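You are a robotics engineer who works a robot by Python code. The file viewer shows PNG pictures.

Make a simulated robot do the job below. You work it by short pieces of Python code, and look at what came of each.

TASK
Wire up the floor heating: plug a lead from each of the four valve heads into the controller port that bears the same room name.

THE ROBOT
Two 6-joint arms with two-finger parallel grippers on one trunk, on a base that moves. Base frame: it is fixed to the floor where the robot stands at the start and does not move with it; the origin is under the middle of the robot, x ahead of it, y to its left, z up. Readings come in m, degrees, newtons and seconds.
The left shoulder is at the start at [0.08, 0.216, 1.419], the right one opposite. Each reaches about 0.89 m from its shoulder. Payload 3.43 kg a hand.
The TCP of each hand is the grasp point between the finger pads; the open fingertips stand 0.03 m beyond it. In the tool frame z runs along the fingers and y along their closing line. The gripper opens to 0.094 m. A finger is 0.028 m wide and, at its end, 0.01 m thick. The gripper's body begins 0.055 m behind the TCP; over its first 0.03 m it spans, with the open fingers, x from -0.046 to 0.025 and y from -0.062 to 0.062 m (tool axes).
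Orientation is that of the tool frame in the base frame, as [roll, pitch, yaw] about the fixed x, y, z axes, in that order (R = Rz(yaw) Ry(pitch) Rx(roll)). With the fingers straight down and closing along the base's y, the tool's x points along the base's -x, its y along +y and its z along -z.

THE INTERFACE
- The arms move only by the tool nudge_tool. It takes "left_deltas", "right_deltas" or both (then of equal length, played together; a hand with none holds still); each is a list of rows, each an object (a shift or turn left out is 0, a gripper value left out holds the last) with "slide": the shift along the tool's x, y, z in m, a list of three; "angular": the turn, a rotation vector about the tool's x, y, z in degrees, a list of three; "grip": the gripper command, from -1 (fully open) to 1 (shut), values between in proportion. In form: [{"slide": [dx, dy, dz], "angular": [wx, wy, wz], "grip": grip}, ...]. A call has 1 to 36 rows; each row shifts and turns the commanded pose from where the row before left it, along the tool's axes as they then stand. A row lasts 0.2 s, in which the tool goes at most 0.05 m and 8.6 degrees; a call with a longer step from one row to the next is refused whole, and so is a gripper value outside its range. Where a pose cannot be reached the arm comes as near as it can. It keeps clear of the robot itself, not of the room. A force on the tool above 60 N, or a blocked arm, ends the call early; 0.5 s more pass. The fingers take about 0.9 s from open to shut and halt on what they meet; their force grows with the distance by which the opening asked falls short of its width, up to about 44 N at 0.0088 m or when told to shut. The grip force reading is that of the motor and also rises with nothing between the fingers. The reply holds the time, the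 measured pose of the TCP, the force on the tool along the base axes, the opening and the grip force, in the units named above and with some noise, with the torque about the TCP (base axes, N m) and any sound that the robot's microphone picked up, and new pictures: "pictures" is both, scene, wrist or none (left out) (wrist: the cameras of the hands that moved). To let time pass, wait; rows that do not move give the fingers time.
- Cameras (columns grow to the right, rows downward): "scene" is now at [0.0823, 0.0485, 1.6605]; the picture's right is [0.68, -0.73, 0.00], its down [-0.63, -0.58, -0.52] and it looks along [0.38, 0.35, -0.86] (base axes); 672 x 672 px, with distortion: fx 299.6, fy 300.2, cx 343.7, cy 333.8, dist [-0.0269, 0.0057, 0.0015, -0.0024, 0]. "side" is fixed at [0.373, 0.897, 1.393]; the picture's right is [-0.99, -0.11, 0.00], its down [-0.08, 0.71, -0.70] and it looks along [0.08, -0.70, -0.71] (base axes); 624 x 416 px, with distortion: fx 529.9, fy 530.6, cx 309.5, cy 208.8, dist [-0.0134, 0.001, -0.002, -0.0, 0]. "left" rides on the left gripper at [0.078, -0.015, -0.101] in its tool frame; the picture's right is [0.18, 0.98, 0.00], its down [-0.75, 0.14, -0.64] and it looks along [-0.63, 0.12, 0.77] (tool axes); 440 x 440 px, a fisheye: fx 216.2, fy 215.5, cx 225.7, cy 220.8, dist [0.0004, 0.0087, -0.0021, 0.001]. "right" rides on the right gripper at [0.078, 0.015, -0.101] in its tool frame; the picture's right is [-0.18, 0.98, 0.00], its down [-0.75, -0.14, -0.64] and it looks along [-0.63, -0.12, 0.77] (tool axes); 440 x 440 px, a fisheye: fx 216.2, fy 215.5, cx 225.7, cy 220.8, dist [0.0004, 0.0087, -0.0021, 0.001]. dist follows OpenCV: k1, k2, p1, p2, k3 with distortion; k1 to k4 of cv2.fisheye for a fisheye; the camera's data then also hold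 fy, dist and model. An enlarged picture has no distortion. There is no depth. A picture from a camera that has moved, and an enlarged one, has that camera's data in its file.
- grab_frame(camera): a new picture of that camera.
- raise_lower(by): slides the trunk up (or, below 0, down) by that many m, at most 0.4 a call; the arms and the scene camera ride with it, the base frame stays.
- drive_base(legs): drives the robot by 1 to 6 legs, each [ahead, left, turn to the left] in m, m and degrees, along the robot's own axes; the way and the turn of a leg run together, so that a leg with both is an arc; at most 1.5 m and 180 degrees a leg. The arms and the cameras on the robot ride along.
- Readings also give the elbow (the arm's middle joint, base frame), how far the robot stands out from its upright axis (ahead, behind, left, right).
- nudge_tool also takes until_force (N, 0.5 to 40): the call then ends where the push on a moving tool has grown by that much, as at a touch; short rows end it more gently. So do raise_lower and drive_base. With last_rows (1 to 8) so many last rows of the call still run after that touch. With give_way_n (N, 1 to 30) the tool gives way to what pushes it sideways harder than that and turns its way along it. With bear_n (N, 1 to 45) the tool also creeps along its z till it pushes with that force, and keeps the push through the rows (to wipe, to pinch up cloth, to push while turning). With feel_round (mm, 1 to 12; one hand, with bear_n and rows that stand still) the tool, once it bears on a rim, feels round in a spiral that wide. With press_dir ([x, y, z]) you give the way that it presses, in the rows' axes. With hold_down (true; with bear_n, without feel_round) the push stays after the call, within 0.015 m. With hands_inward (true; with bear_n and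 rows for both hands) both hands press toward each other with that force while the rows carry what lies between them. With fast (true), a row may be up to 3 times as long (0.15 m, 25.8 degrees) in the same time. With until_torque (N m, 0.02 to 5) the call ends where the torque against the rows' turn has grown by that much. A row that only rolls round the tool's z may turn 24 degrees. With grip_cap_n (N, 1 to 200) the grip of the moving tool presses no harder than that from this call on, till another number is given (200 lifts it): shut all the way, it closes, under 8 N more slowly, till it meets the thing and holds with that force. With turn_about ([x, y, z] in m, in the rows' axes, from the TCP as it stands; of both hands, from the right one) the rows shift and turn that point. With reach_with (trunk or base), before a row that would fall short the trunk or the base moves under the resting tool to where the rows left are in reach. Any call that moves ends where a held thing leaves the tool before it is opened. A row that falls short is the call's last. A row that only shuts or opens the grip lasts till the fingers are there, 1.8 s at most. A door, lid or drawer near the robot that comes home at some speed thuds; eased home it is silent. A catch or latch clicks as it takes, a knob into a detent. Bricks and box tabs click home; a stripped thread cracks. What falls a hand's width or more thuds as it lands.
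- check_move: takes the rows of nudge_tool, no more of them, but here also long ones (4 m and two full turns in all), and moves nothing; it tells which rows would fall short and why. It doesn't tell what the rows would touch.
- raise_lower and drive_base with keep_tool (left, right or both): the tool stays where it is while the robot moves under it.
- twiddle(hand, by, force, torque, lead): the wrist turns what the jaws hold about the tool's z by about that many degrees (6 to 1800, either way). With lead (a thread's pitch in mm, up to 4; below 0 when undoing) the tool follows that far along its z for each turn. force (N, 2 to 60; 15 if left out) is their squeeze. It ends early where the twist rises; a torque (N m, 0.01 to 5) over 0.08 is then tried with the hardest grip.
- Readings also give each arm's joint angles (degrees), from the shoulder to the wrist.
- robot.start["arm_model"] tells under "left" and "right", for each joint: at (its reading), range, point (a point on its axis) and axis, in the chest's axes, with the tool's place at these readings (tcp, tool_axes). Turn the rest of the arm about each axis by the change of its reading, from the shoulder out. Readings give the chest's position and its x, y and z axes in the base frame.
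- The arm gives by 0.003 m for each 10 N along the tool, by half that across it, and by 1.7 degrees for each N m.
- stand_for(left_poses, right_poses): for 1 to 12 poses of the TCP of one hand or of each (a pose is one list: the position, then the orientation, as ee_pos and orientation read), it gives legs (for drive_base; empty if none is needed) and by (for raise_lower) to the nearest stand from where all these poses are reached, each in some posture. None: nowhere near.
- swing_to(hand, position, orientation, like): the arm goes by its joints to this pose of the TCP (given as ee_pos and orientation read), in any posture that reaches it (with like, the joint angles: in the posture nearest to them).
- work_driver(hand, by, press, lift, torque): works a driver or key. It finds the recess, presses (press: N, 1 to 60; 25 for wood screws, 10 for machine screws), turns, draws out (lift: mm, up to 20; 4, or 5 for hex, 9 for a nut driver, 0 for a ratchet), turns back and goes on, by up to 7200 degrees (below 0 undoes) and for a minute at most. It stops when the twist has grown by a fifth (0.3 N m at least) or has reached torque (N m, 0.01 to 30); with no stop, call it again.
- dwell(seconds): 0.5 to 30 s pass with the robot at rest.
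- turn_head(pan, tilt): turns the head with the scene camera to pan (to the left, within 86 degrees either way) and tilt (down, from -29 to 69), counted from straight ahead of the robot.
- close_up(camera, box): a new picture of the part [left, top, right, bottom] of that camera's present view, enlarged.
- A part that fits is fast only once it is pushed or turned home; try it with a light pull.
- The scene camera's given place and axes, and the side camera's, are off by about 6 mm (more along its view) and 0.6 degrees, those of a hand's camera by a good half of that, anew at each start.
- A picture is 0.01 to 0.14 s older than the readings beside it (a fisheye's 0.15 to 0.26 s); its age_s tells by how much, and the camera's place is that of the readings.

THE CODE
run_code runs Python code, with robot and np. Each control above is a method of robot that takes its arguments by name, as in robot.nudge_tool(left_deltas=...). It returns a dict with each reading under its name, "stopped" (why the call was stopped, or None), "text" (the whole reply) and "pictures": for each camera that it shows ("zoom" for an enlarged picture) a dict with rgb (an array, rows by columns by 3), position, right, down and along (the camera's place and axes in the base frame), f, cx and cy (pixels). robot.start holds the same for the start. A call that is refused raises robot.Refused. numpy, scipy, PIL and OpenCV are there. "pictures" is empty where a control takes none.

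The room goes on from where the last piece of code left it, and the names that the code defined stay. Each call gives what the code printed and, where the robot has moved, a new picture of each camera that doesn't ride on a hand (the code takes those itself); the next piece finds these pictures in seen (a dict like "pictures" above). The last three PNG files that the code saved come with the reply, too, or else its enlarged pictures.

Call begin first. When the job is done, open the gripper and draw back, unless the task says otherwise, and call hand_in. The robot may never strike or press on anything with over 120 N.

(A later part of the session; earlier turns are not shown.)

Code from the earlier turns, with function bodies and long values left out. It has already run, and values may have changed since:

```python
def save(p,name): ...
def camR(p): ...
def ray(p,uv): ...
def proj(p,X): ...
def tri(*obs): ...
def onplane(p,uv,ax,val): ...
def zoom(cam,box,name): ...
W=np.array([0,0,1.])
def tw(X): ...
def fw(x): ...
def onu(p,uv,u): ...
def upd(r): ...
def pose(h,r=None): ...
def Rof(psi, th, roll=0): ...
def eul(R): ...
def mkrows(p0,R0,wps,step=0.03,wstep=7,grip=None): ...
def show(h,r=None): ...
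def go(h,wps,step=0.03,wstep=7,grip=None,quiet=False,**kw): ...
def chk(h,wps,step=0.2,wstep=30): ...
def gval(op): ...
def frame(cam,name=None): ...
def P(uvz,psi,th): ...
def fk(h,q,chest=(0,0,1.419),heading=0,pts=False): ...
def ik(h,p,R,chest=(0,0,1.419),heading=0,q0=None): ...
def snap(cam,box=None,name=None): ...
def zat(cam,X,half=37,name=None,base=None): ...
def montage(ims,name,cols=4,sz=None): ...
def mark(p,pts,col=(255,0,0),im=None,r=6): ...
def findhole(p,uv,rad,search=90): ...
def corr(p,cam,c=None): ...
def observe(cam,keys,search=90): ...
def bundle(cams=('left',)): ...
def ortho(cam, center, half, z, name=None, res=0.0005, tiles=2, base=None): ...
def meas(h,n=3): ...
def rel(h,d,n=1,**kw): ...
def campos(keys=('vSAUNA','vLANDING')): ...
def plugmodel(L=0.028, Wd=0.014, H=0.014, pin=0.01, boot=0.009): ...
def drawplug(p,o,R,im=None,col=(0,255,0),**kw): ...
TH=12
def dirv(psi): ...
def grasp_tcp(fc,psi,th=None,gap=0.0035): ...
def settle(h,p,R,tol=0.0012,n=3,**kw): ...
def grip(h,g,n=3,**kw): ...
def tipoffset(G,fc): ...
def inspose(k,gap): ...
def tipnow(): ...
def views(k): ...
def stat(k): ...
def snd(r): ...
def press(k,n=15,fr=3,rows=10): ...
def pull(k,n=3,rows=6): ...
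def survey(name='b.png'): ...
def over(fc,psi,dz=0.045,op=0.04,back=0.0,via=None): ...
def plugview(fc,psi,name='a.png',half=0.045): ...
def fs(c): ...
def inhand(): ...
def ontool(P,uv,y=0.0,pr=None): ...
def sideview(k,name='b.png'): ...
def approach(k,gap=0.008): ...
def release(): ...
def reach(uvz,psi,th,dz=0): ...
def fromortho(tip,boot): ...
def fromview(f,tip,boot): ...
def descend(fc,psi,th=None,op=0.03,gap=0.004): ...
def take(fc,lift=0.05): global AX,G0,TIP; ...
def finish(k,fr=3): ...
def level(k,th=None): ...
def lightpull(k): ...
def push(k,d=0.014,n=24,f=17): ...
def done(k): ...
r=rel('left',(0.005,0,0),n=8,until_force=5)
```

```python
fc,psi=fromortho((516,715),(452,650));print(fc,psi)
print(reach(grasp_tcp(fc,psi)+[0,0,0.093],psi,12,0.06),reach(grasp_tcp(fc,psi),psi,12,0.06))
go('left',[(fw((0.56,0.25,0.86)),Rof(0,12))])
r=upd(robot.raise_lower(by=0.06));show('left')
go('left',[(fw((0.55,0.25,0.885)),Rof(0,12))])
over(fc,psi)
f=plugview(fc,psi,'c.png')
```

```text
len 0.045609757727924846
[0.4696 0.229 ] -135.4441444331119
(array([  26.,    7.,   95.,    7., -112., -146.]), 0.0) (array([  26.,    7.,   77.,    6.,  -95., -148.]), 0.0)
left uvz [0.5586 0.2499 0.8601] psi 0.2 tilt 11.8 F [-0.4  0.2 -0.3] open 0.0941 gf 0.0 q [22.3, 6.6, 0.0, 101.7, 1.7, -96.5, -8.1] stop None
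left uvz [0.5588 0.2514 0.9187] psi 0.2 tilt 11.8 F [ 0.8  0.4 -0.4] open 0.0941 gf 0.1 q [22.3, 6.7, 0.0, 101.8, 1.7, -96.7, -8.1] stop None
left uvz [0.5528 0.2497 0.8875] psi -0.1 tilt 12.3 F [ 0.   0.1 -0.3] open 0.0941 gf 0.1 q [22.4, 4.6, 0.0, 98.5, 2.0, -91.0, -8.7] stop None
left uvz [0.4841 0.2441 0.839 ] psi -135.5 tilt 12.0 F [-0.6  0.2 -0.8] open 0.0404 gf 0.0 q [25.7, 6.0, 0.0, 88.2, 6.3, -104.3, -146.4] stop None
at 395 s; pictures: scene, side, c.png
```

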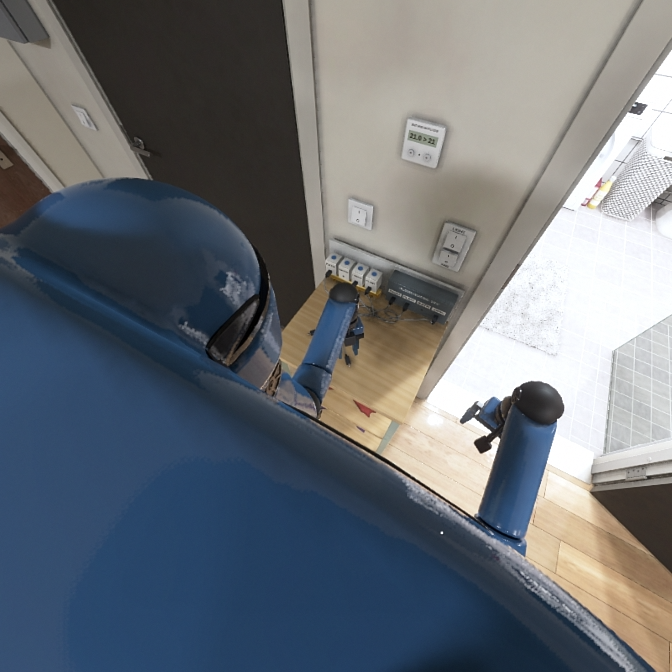

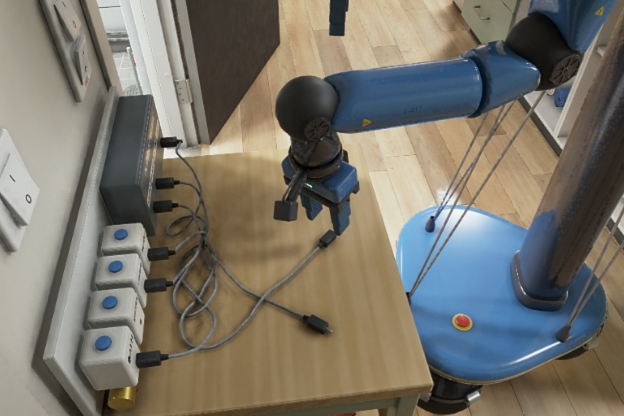

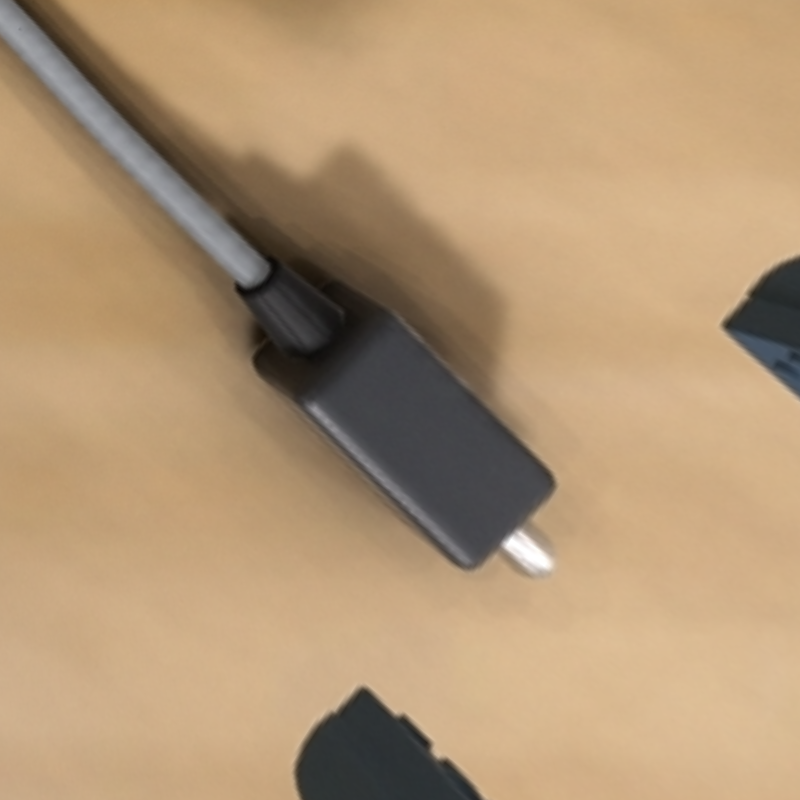

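```python
fc,psi=fromview(f,(548,573),(253,274))
descend(fc,psi,op=0.028);take(fc,lift=0.06)
go('left',[(fw((0.56,0.25,0.875)),Rof(-80,TH)),(fw((0.615,0.32,0.88)),Rof(-30,TH)),(fw((0.635,0.39,0.875)),Rof(0,TH))],step=0.015,wstep=5)
r=upd(robot.raise_lower(by=-0.09,keep_tool='left'));snd(r);show('left')
zoom('side',[110,240,310,400],'c.png');
```

```text
len 0.04725348201455634 fc [0.4676 0.2296] psi -135.38582433316947
left uvz [0.4842 0.2467 0.811 ] psi -135.4 tilt 12.1 F [-0.   0.4 -0.7] open 0.0287 gf 0.1 q [26.1, 6.5, 0.0, 82.5, 6.6, -99.0, -147.4] stop None
stopped in row 13 (left hand): the force on the tool changed by as much as was asked; the commanded pose now lies on the row's line, as far along as the tool got
left uvz [0.4841 0.2468 0.7917] psi -135.4 tilt 12.1 F [-0.6 -1.   1.2] open 0.0287 gf 0.1 q [26.4, 6.9, 0.0, 78.6, 6.5, -95.6, -148.1] stop None
aim [0.4846 0.2464 0.7923]
left uvz [0.4837 0.2479 0.7925] psi -135.4 tilt 12.0 F [ 0.7  0.  -0.2] open 0.0137 gf 43.9 q [26.4, 6.9, 0.0, 78.7, 6.5, -95.7, -148.1] stop None
front face ahead of TCP 0.024263277869905373 below 0.025499999999999967
[-0.0282 -0.0001  0.0321] [-0.9781 -0.0007  0.2079]
left uvz [0.483  0.248  0.8535] psi -135.4 tilt 12.1 F [ 0.1  0.6 -1.4] open 0.0137 gf 43.9 q [26.5, 5.9, 0.0, 90.9, 6.7, -106.8, -146.9] stop None
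left uvz [0.6364 0.3873 0.8752] psi -0.4 tilt 12.1 F [-0.1  0.   0.1] open 0.0137 gf 43.6 q [36.7, 24.8, 0.0, 68.1, 4.9, -81.9, -23.7] stop None
left uvz [0.6363 0.3869 0.8756] psi -0.4 tilt 12.0 F [0.  0.  0.1] open 0.0137 gf 43.8 q [36.7, 25.9, 0.0, 82.3, 4.9, -97.2, -22.4] stop None
at 412 s; pictures: scene, side, a.png, b.png, c.png
```

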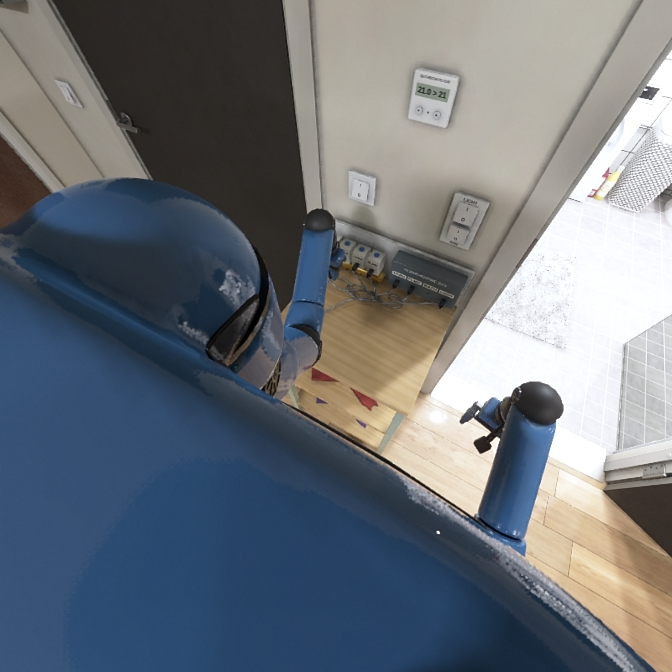

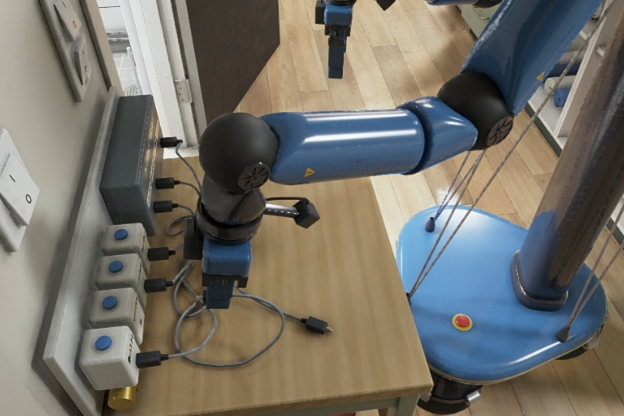

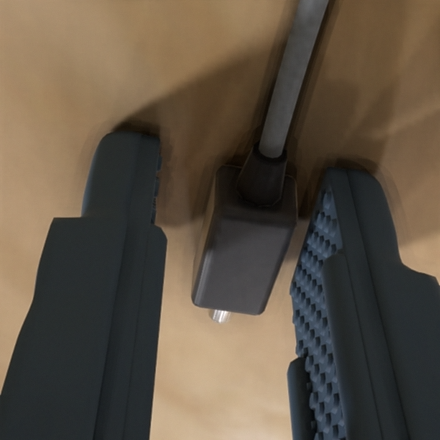

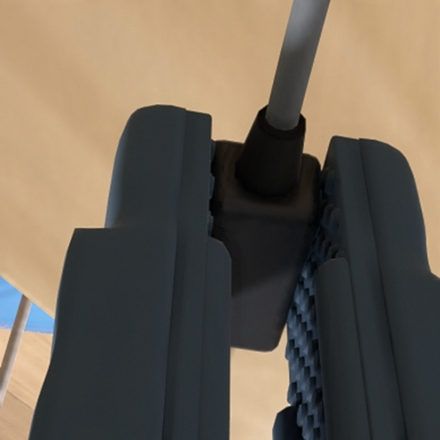

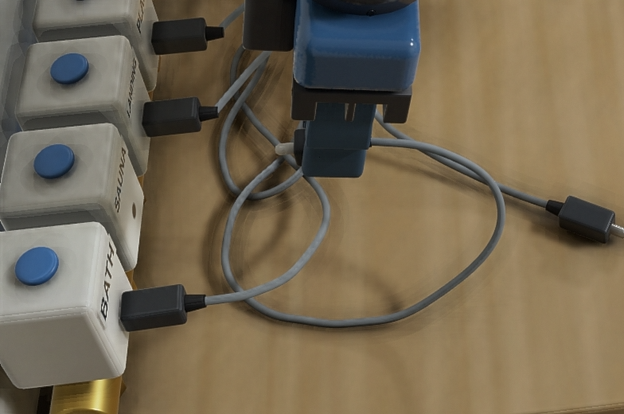

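```python
TIP=np.array([-0.0275,0,0.0313])
go('left',[(fw((0.675,0.402,0.868)),Rof(0,TH))],step=0.012)
approach('vSAUNA',0.009);S=sideview('vSAUNA')
```

```text
left uvz [0.6741 0.4042 0.8687] psi 0.1 tilt 12.1 F [ 0.3  1.9 -0.5] open 0.0137 gf 44.2 q [36.5, 32.9, 0.0, 69.3, 4.8, -91.2, -22.3] stop None
left uvz [0.697  0.3984 0.8552] psi 0.0 tilt 12.1 F [0.1 0.1 0.4] open 0.0137 gf 43.7 q [35.1, 36.4, 0.0, 61.2, 4.0, -86.1, -21.4] stop None
left uvz [0.6988 0.4027 0.8562] psi 0.0 tilt 12.3 F [ 0.1 -0.2  0.2] open 0.0137 gf 43.5 q [35.5, 36.9, 0.0, 60.3, 4.5, -85.7, -21.8] stop None
tip-sock mm [-8.063   0.6566 -0.0588] F [-0.6 -0.7  0. ] T [-0.03  0.02  0.01] open 0.0137
hole px [354. 475.] tip px [467. 471.] px/mm u,v,z [array([-14.1,   1.5]), array([-1.3, 11.8]), array([-3.1, -7.7])]
at 418 s; pictures: scene, side, b.png
```

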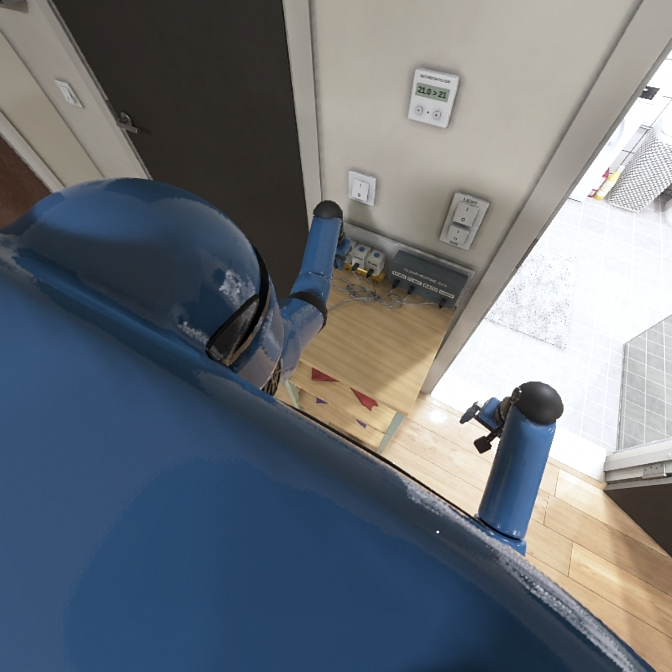

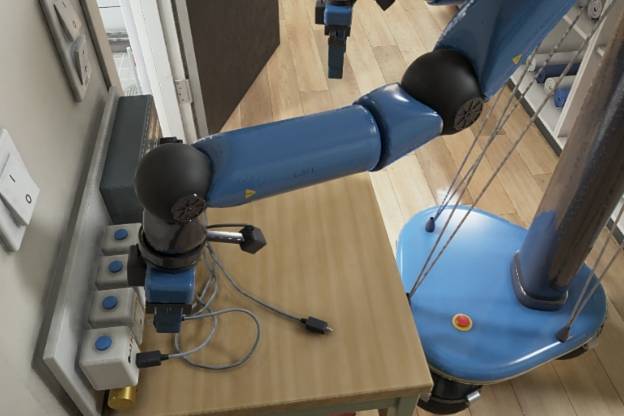

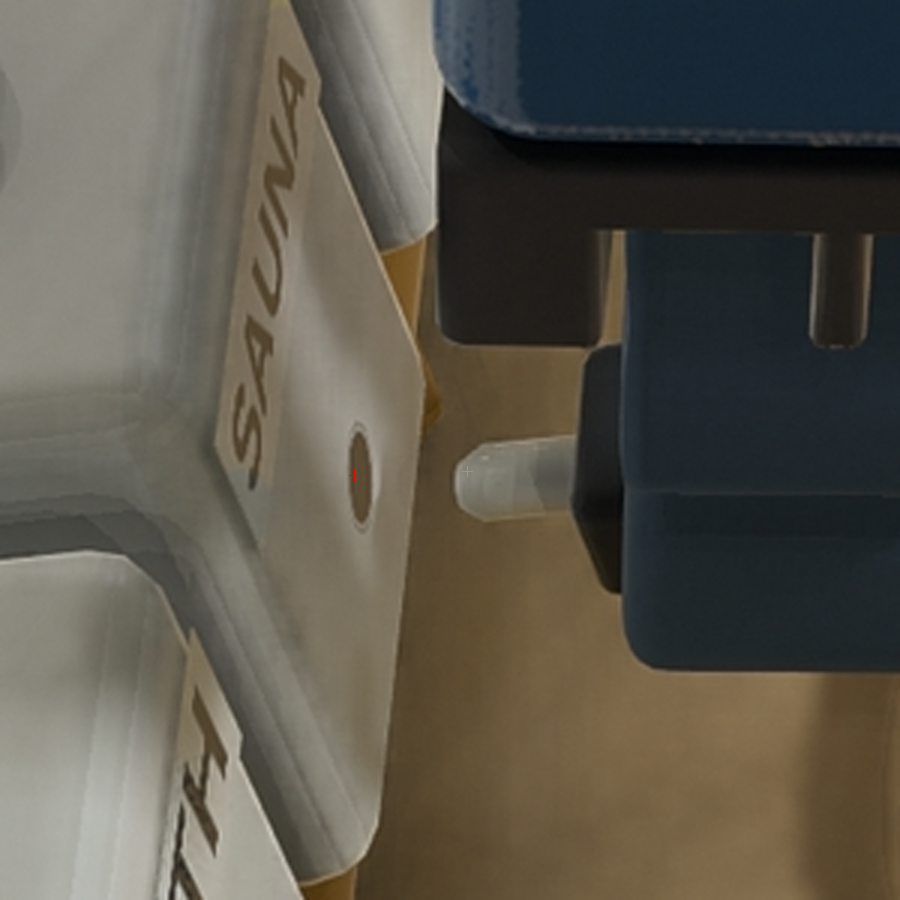

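```python
rel('left',(0,-0.0005,0.0015))
r=rel('left',(0.016,0,0),n=16,until_force=5);snd(r);stat('vSAUNA');show('left')
S=sideview('vSAUNA')
```

```text
> stopped in row 9 (left hand): the force on the tool changed by as much as was asked; the commanded pose now lies on the row's line, as far along as the tool got
tip-sock mm [-1.7925  0.817   1.2584] F [-0.9  0.3  2.6] T [-0.02 -0.04  0.05] open 0.0137
left uvz [0.7051 0.4027 0.8575] psi 0.1 tilt 12.5 F [-0.9  0.3  2.6] open 0.0137 gf 44.7 q [35.2, 38.3, 0.0, 58.0, 4.5, -84.7, -21.5] stop None
hole px [354. 475.] tip px [375. 472.] px/mm u,v,z [array([-14.1,   1.5]), array([-1.3, 11.8]), array([-3.1, -7.7])]
at 422 s; pictures: scene, side, b.png
```

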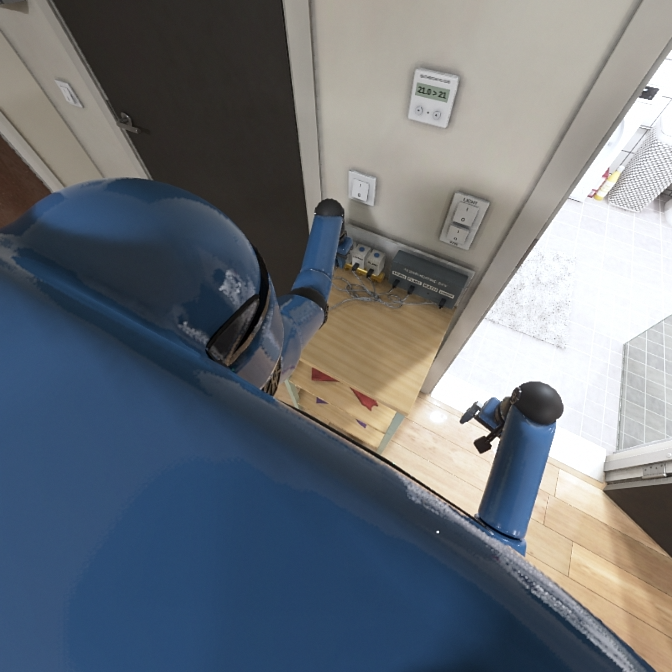

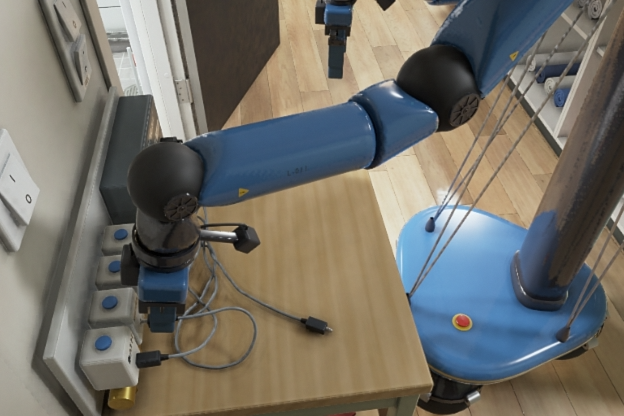

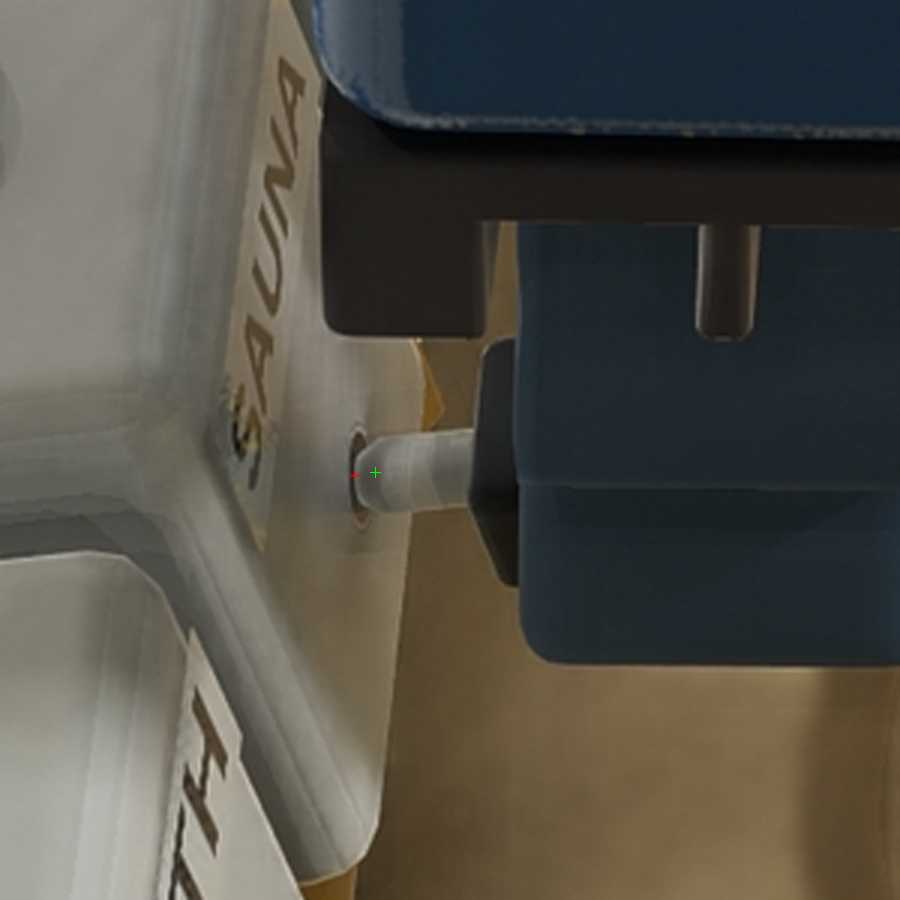

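```python
rel('left',(0,0.0007,0.0015));stat('vSAUNA')
r=rel('left',(0.007,0,0),n=10,until_force=5);snd(r);stat('vSAUNA');show('left')
S=sideview('vSAUNA')
```

```text
tip-sock mm [-1.965   0.7036  1.2242] F [-0.5  0.7 -0.2] T [-0.    0.03  0.  ] open 0.0137
  > stopped in row 8 (left hand): the force on the tool changed by as much as was asked; the commanded pose now lies on the row's line, as far along as the tool got
tip-sock mm [-0.0318  0.1944  1.5412] F [ 0.2  0.3 -2.1] T [-0.05  0.05  0.  ] open 0.0137
left uvz [0.7069 0.4023 0.8579] psi -0.2 tilt 12.3 F [ 0.2  0.3 -2.1] open 0.0137 gf 44.3 q [35.1, 38.9, 0.0, 57.0, 4.4, -84.4, -21.6] stop None
hole px [354. 475.] tip px [350. 465.] px/mm u,v,z [array([-14.1,   1.5]), array([-1.3, 11.8]), array([-3.1, -7.7])]
at 426 s; pictures: scene, side, b.png
```

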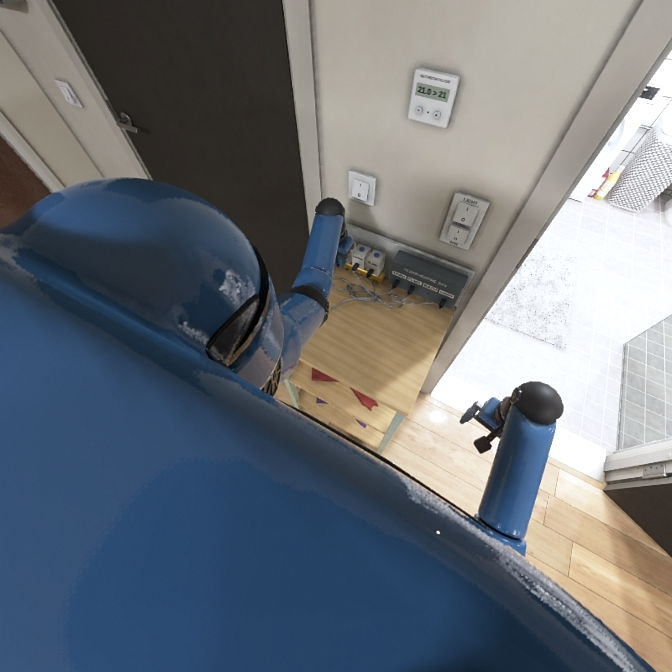

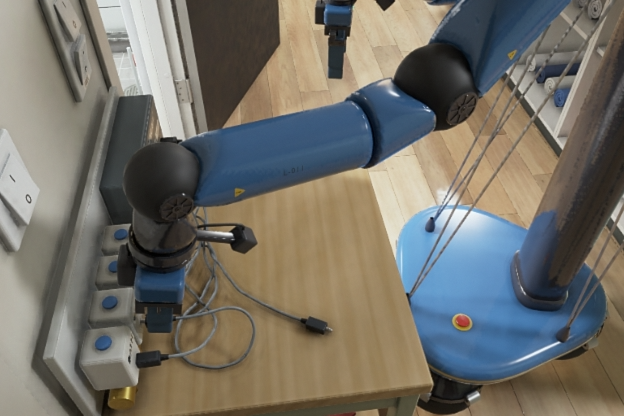

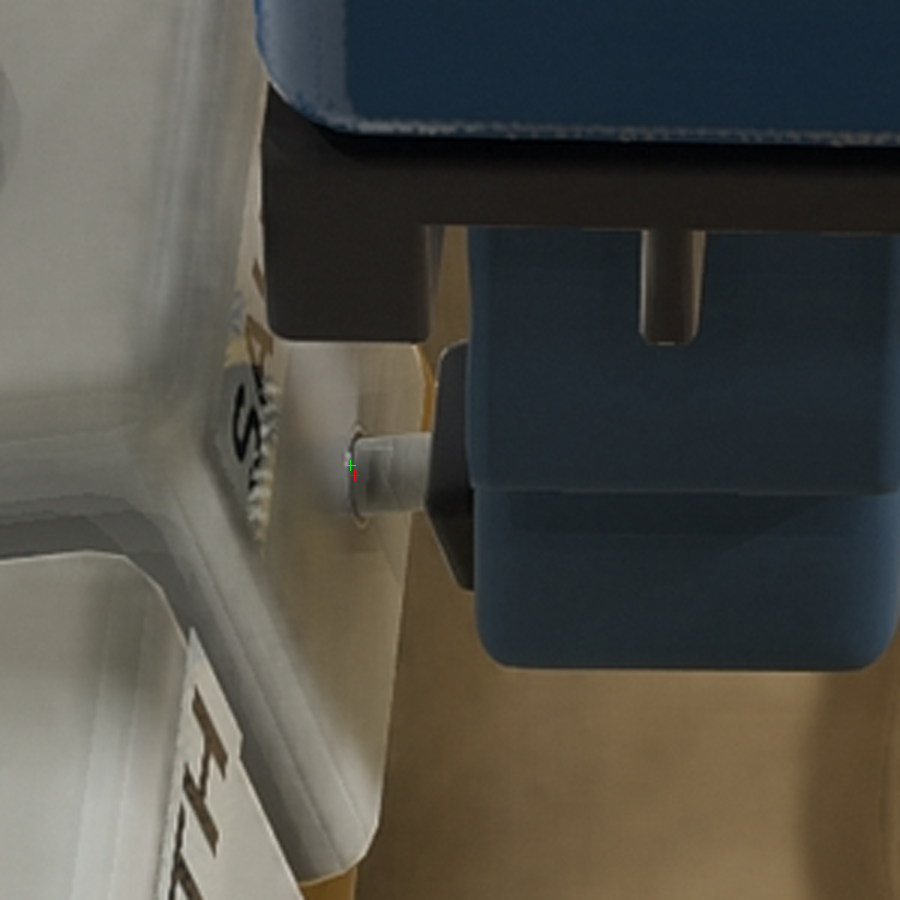

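```python
if push('vSAUNA',d=0.014,n=24,f=17): done('vSAUNA')
else: sideview('vSAUNA','a.png')
```

```text
> heard: snap
tip-sock mm [ 7.9516 -0.3461  0.9598] F [-14.9  -3.   -0.5] T [-0.07  0.35 -0.01] open 0.0137
left uvz [0.7153 0.4018 0.8579] psi -0.0 tilt 11.3 F [-14.9  -3.   -0.5] open 0.0137 gf 44.4 q [34.7, 41.6, 0.0, 52.0, 4.2, -83.1, -21.3] stop None
tip-sock mm [ 7.956  -0.2597  1.0827] F [ 3.  -2.5 -6.2] T [-0.08  0.08 -0.06] open 0.0137
left uvz [0.7153 0.4021 0.8588] psi 0.0 tilt 12.3 F [ 0.5  0.6 -0.5] open 0.0317 gf 0.1 q [34.8, 40.2, 0.0, 54.7, 4.4, -83.4, -21.4] stop None
left uvz [0.703  0.4007 0.9055] psi 0.0 tilt 12.3 F [ 0.7 -0.4 -0.6] open 0.0317 gf 0.0 q [35.2, 38.6, 0.0, 66.1, 4.4, -93.2, -21.0] stop None
left uvz [0.6014 0.2529 0.9211] psi -0.1 tilt 12.3 F [ 0.1  0.9 -0.2] open 0.0939 gf 0.1 q [21.7, 17.5, 0.0, 104.0, 1.7, -109.4, -7.5] stop None
hole px [354. 475.] tip px [ 1700. -1701.] px/mm u,v,z [array([-14.1,   1.5]), array([-1.3, 11.8]), array([-3.1, -7.7])]
at 444 s; pictures: scene, side, b.png, a.png
```

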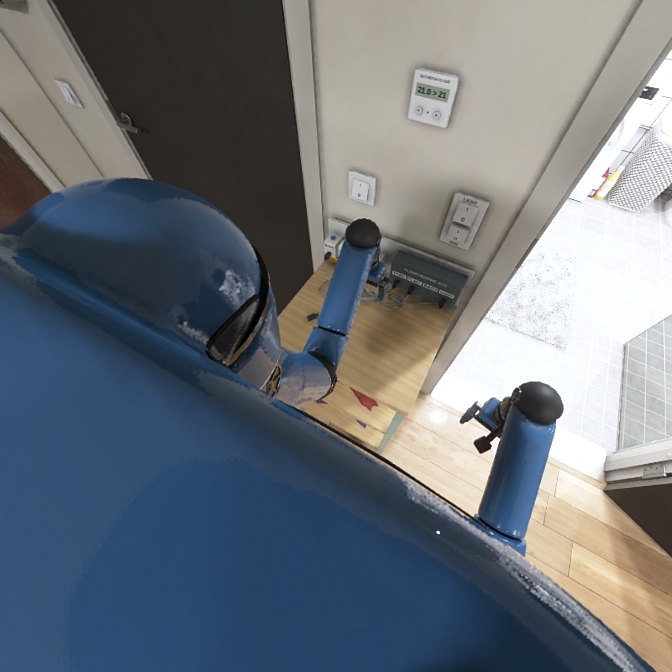

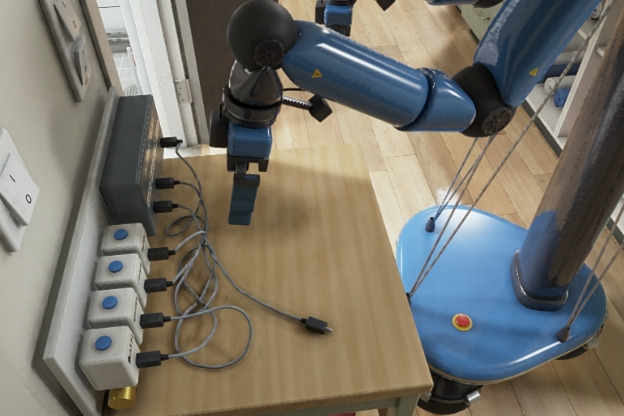

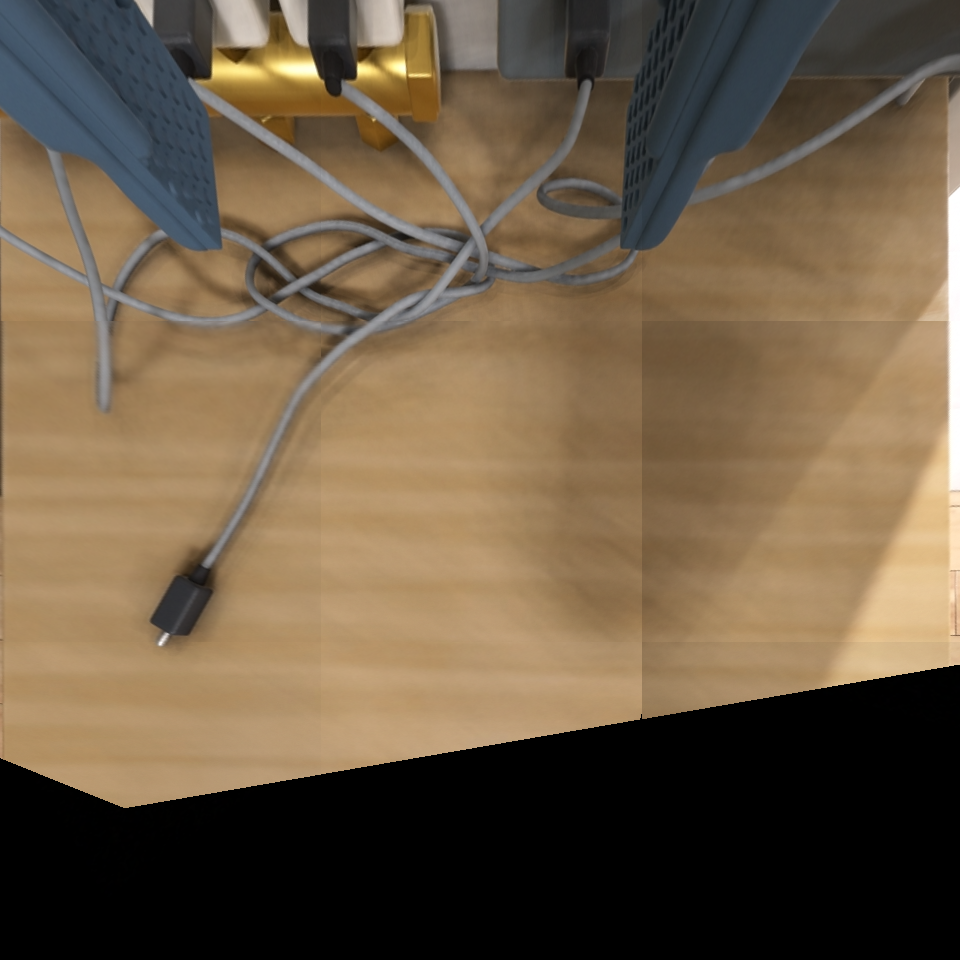

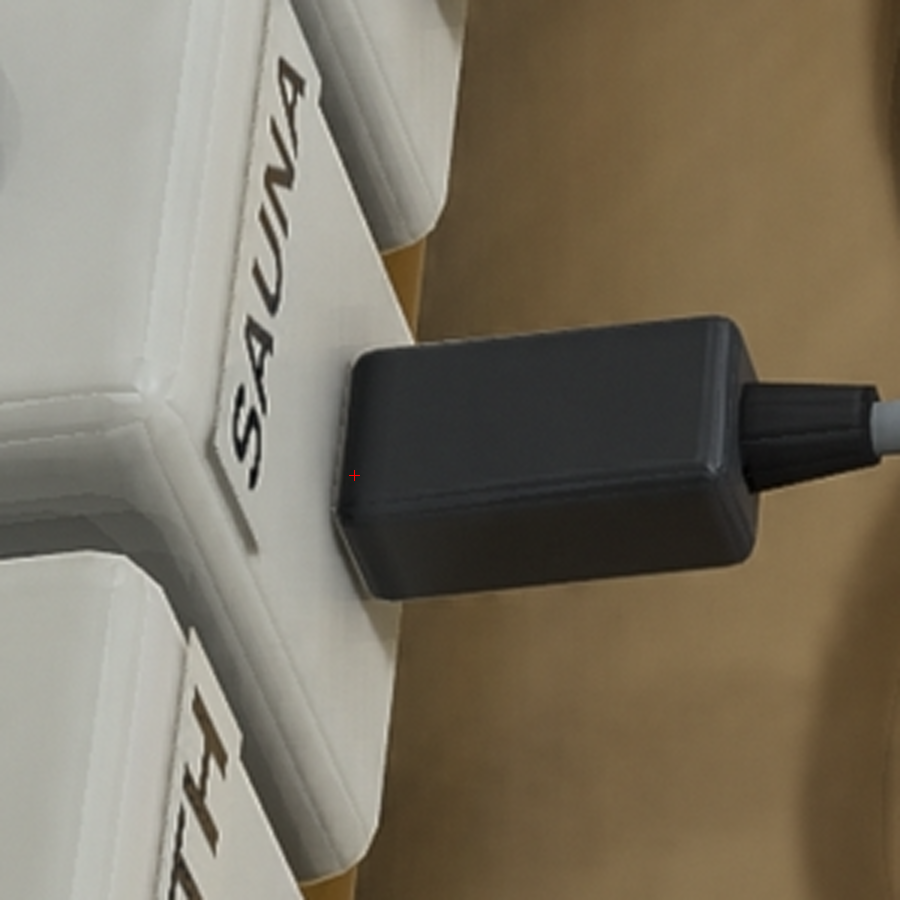

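```python
fc,psi=fromortho((160,645),(207,566));print(fc,psi)
print(reach(grasp_tcp(fc,psi)+[0,0,0.093],psi,12,0.08),reach(grasp_tcp(fc,psi),psi,12,0.08))
go('left',[(fw((0.56,0.30,0.855)),Rof(0,12))])
r=upd(robot.raise_lower(by=0.08));show('left')
go('left',[(fw((0.55,0.32,0.885)),Rof(0,12))])
over(fc,psi)
f=plugview(fc,psi,'c.png')
S=corr(zat('side',fw((*(fc-dirv(psi)[:2]*0.014),0.767)),36,'a.png'),'side')
```

```text
len 0.04596194077712558
[0.5061 0.3949] 149.25003269780356
(array([  35.,   18.,   82.,  -10., -107.,  125.]), 0.0) (array([ 35.,  20.,  62.,  -9., -90., 128.]), 0.0)
left uvz [0.5628 0.2999 0.8545] psi -0.1 tilt 12.0 F [-0.8  0.4 -0.6] open 0.0939 gf 0.1 q [29.1, 9.5, 0.0, 102.4, 3.3, -100.2, -14.7] stop None
left uvz [0.5608 0.2977 0.9332] psi -0.1 tilt 11.9 F [-0.4 -0.3 -0.3] open 0.0939 gf 0.1 q [29.0, 9.5, 0.0, 102.4, 3.2, -100.3, -14.6] stop None
left uvz [0.5517 0.3194 0.8857] psi 0.4 tilt 11.9 F [-0.8  0.2  0.1] open 0.0939 gf 0.1 q [32.3, 7.7, 0.0, 96.0, 3.7, -92.4, -17.7] stop None
left uvz [0.5251 0.3855 0.8372] psi 149.2 tilt 11.9 F [-0.6 -0.4 -0.5] open 0.0395 gf 0.0 q [35.3, 18.2, 0.0, 73.0, -9.6, -98.5, 126.6] stop None
at 454 s; pictures: scene, side, c.png, a.png
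```

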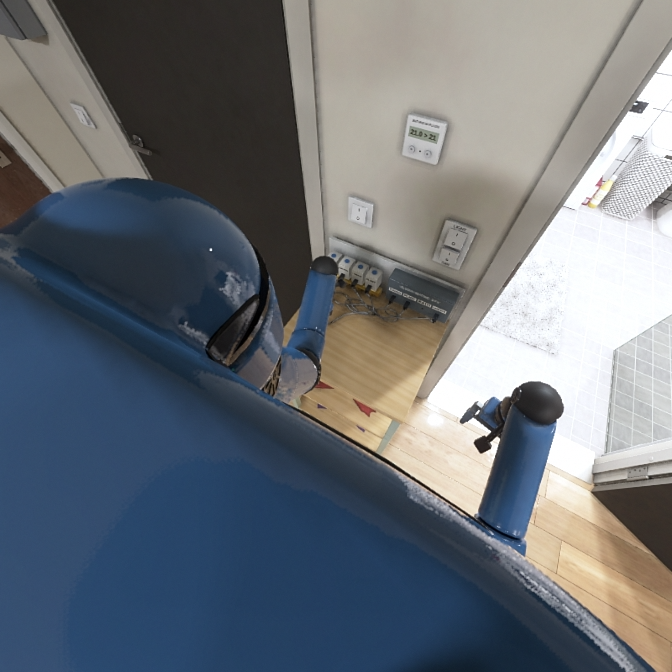

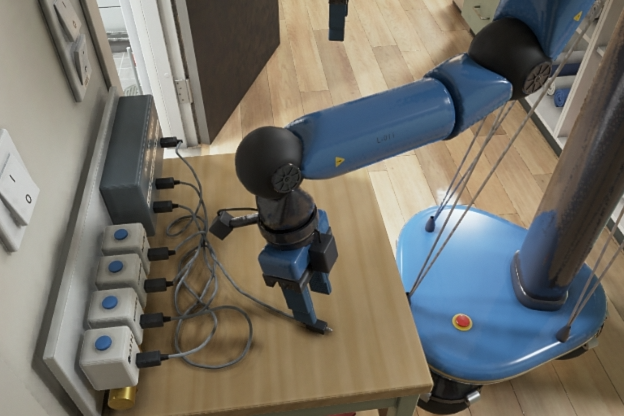

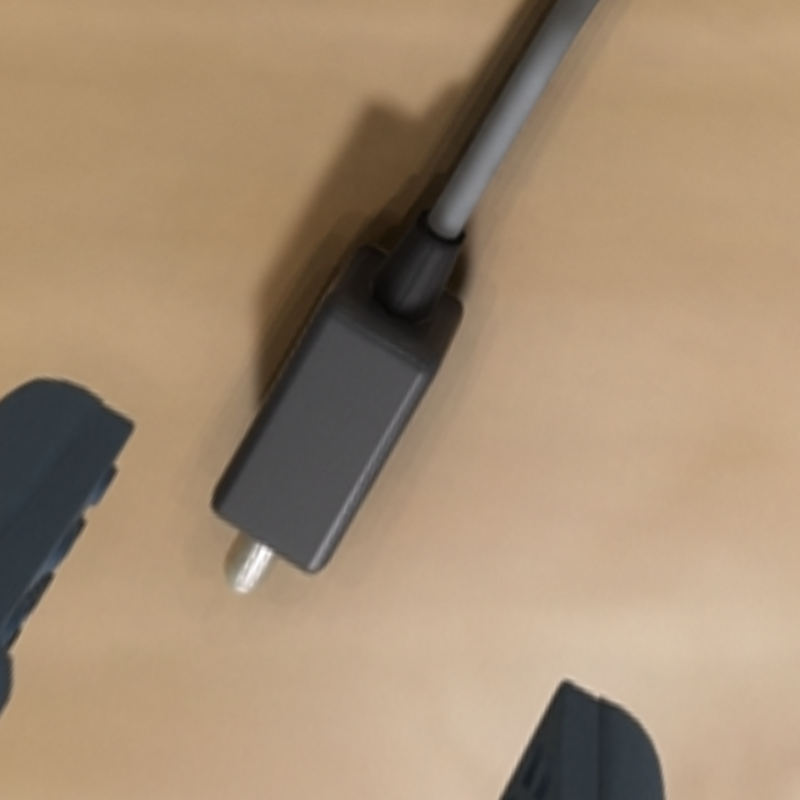

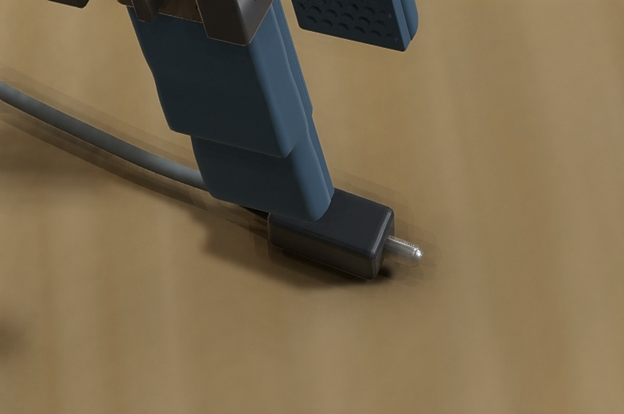

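```python
fc,psi=fromview(f,(236,591),(447,226))
descend(fc,psi,op=0.028);take(fc,lift=0.06)
go('left',[(fw((0.56,0.30,0.885)),Rof(125,TH)),(fw((0.585,0.21,0.90)),Rof(80,TH)),(fw((0.61,0.14,0.90)),Rof(35,TH)),(fw((0.63,0.10,0.885)),Rof(0,TH))],step=0.015,wstep=5,until_force=5)
upd(robot.dwell(seconds=0.6))
zoom('side',[110,110,310,290],'c.png');
```

```text
len 0.04742992528457107 fc [0.5057 0.4009] psi 149.96855791159987
left uvz [0.5273 0.3891 0.811 ] psi 149.7 tilt 12.0 F [-0.1  0.2 -0.2] open 0.0279 gf 0.0 q [35.8, 19.6, 0.0, 66.2, -9.5, -93.2, 127.5] stop None
stopped in row 15 (left hand): the force on the tool changed by as much as was asked; the commanded pose now lies on the row's line, as far along as the tool got
left uvz [0.5261 0.3902 0.7913] psi 149.7 tilt 12.1 F [-1.5 -0.2  0.9] open 0.0279 gf 0.1 q [35.8, 20.6, 0.0, 61.1, -9.5, -89.3, 128.2] stop None
aim [0.5264 0.3889 0.7923]
left uvz [0.527  0.3909 0.7937] psi 149.7 tilt 12.1 F [ 0.4 -0.2  0.1] open 0.0135 gf 44.3 q [35.8, 20.6, 0.0, 61.2, -9.5, -89.4, 128.2] stop None
front face ahead of TCP 0.023405193734806356 below 0.026699999999999946
[-0.0271 -0.0001  0.0331] [-0.9778 -0.0007  0.2096]
left uvz [0.5274 0.3913 0.854 ] psi 149.7 tilt 12.1 F [1.  0.5 0.4] open 0.0135 gf 43.8 q [35.9, 18.9, 0.0, 74.9, -9.7, -101.1, 126.1] stop None
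left uvz [0.6301 0.0995 0.8827] psi 0.0 tilt 12.2 F [ 0.4  0.4 -0.6] open 0.0135 gf 43.6 q [2.4, 18.1, 0.0, 81.3, -2.4, -87.6, 11.1] stop None
at 481 s; pictures: scene, side, a.png, b.png, c.png
```

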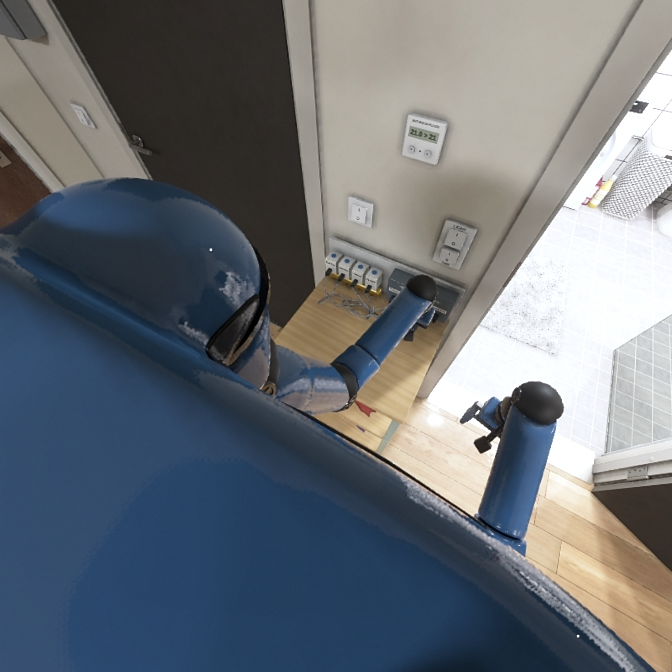

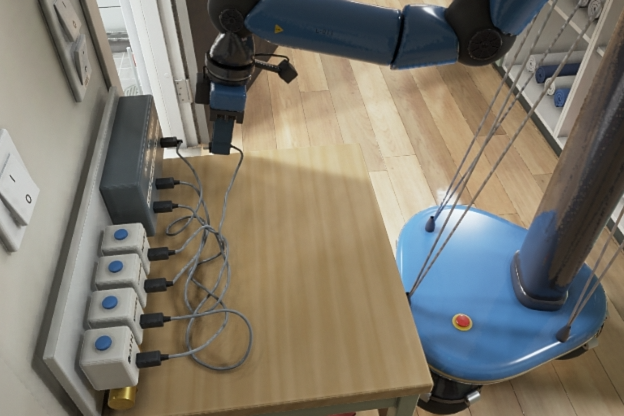

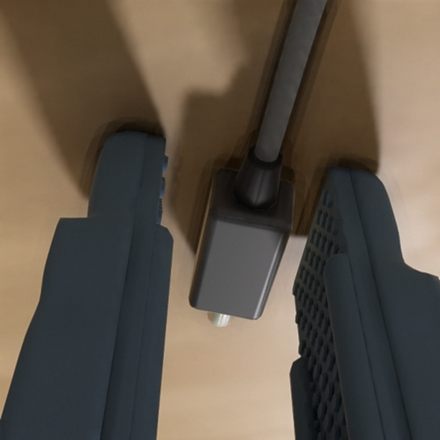

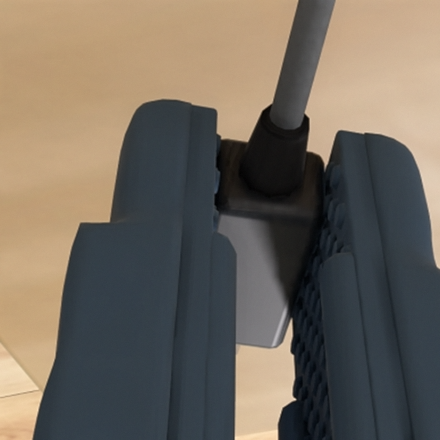

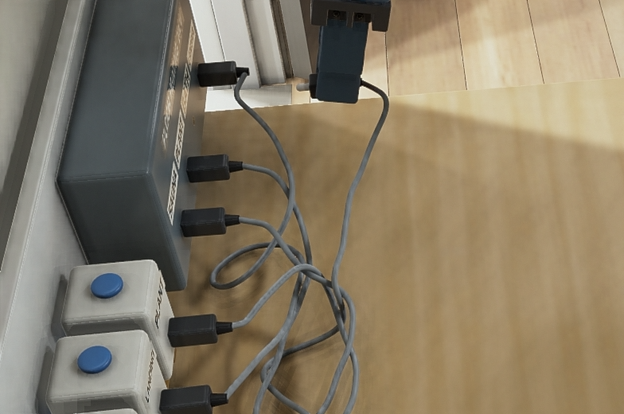

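```python
TIP=np.array([-0.0277,0,0.0313])
r=upd(robot.raise_lower(by=-0.04,keep_tool='left'));snd(r)
p1,R1=inspose('pBATH',0.008)
go('left',[(p1+W*0.028,R1)],step=0.01,until_force=5);settle('left',p1+W*0.028,R1)
zoom('side',[120,110,260,230],'a.png')
go('left',[(p1,R1)],step=0.004,until_force=4);settle('left',p1,R1,until_force=4);stat('pBATH')
S=sideview('pBATH')
zoom('side',[120,110,260,230],'c.png');
```

```text
left uvz [0.699  0.094  0.8856] psi 0.1 tilt 12.1 F [ 0.3  0.4 -0.5] open 0.0135 gf 43.9 q [3.2, 30.9, 0.0, 68.9, -2.3, -88.0, 10.3] stop None
left uvz [0.6979 0.0954 0.8841] psi 0.2 tilt 12.0 F [ 0.1 -0.3  0.3] open 0.0135 gf 44.6 q [3.2, 30.3, 0.0, 69.6, -2.5, -88.0, 10.3] stop None
left uvz [0.6968 0.1004 0.8589] psi -0.3 tilt 12.1 F [-0.6  0.1  0.5] open 0.0135 gf 44.0 q [3.6, 30.1, 0.0, 65.1, -2.3, -83.3, 9.7] stop None
left uvz [0.6995 0.0967 0.8572] psi -0.3 tilt 12.3 F [ 0.4  0.3 -0.6] open 0.0135 gf 44.3 q [3.6, 30.4, 0.0, 64.6, -2.0, -82.7, 9.8] stop None
tip-sock mm [-6.8031 -0.5253 -0.0665] F [-0.3  0.9  0.2] T [-0.02  0.    0.01] open 0.0135
hole px [369. 473.] tip px [442. 464.] px/mm u,v,z [array([-10.7,   0.8]), array([-0.8,  6.7]), array([-2.1, -8.1])]
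at 494 s; pictures: scene, side, a.png, b.png, c.png
```

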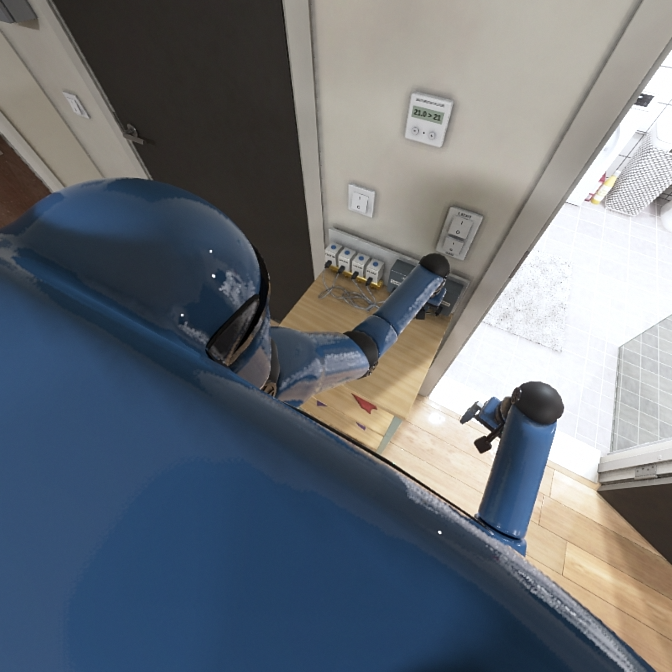

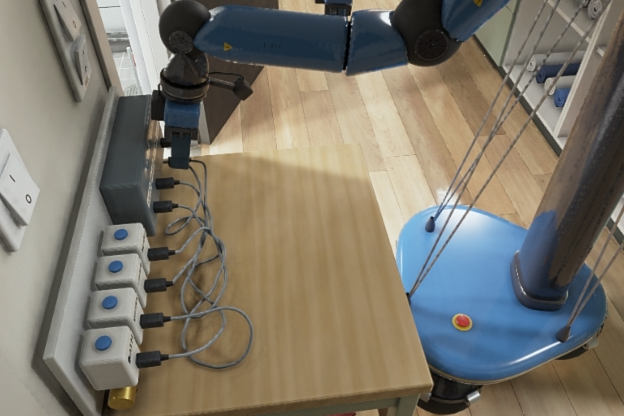

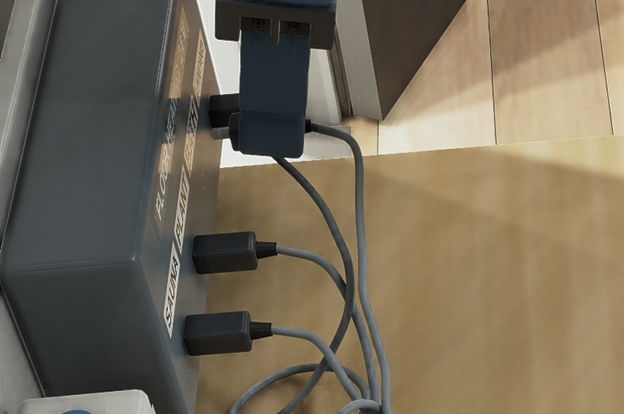

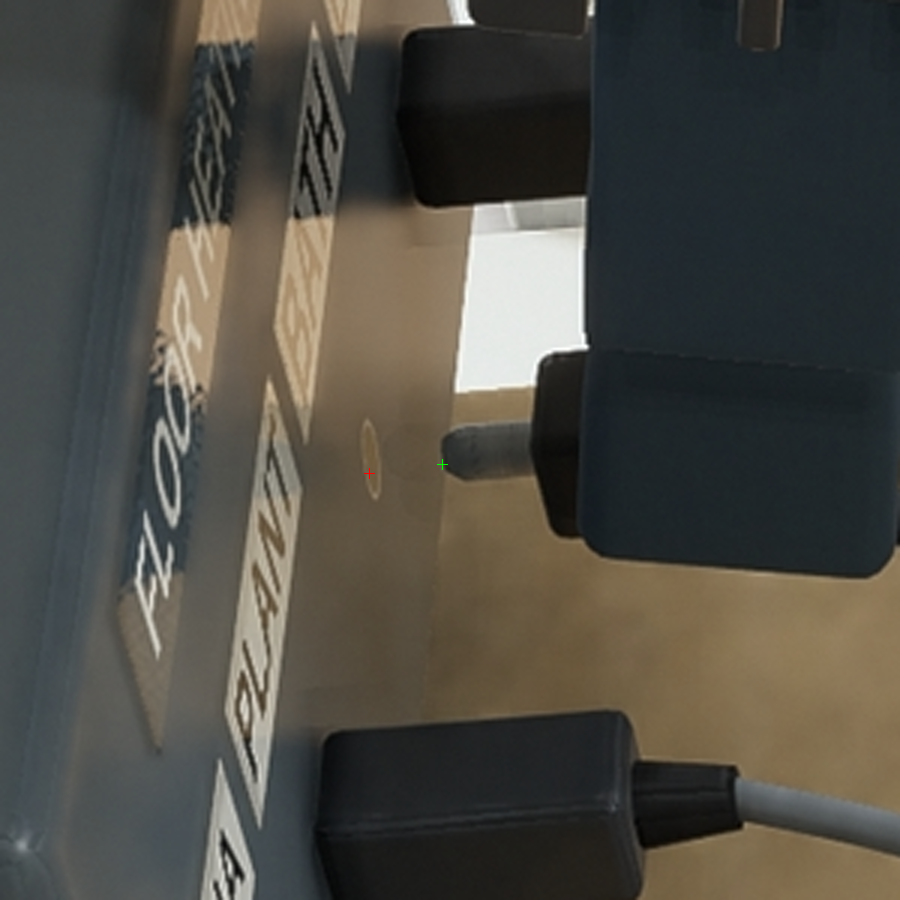

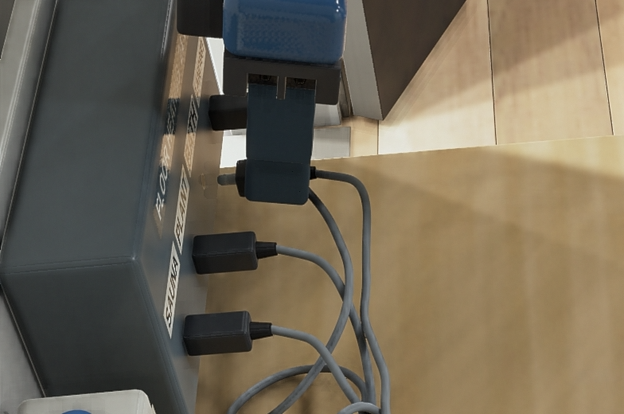

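```python
r=rel('left',(0.015,0.0003,0.0006),n=15,until_force=5);snd(r);stat('pBATH');show('left')
S=sideview('pBATH')
```

```text
> stopped in row 13 (left hand): the force on the tool changed by as much as was asked; the commanded pose now lies on the row's line, as far along as the tool got
tip-sock mm [ 0.6399 -0.8952  1.6572] F [-1.3  1.9 -2.3] T [0.03 0.13 0.03] open 0.0135
left uvz [0.707  0.0961 0.8591] psi -0.1 tilt 12.0 F [-1.3  1.9 -2.3] open 0.0135 gf 43.5 q [3.7, 32.6, 0.0, 61.0, -2.2, -81.8, 9.9] stop None
hole px [369. 473.] tip px [359. 454.] px/mm u,v,z [array([-10.7,   0.8]), array([-0.8,  6.7]), array([-2.1, -8.1])]
at 497 s; pictures: scene, side, b.png
```

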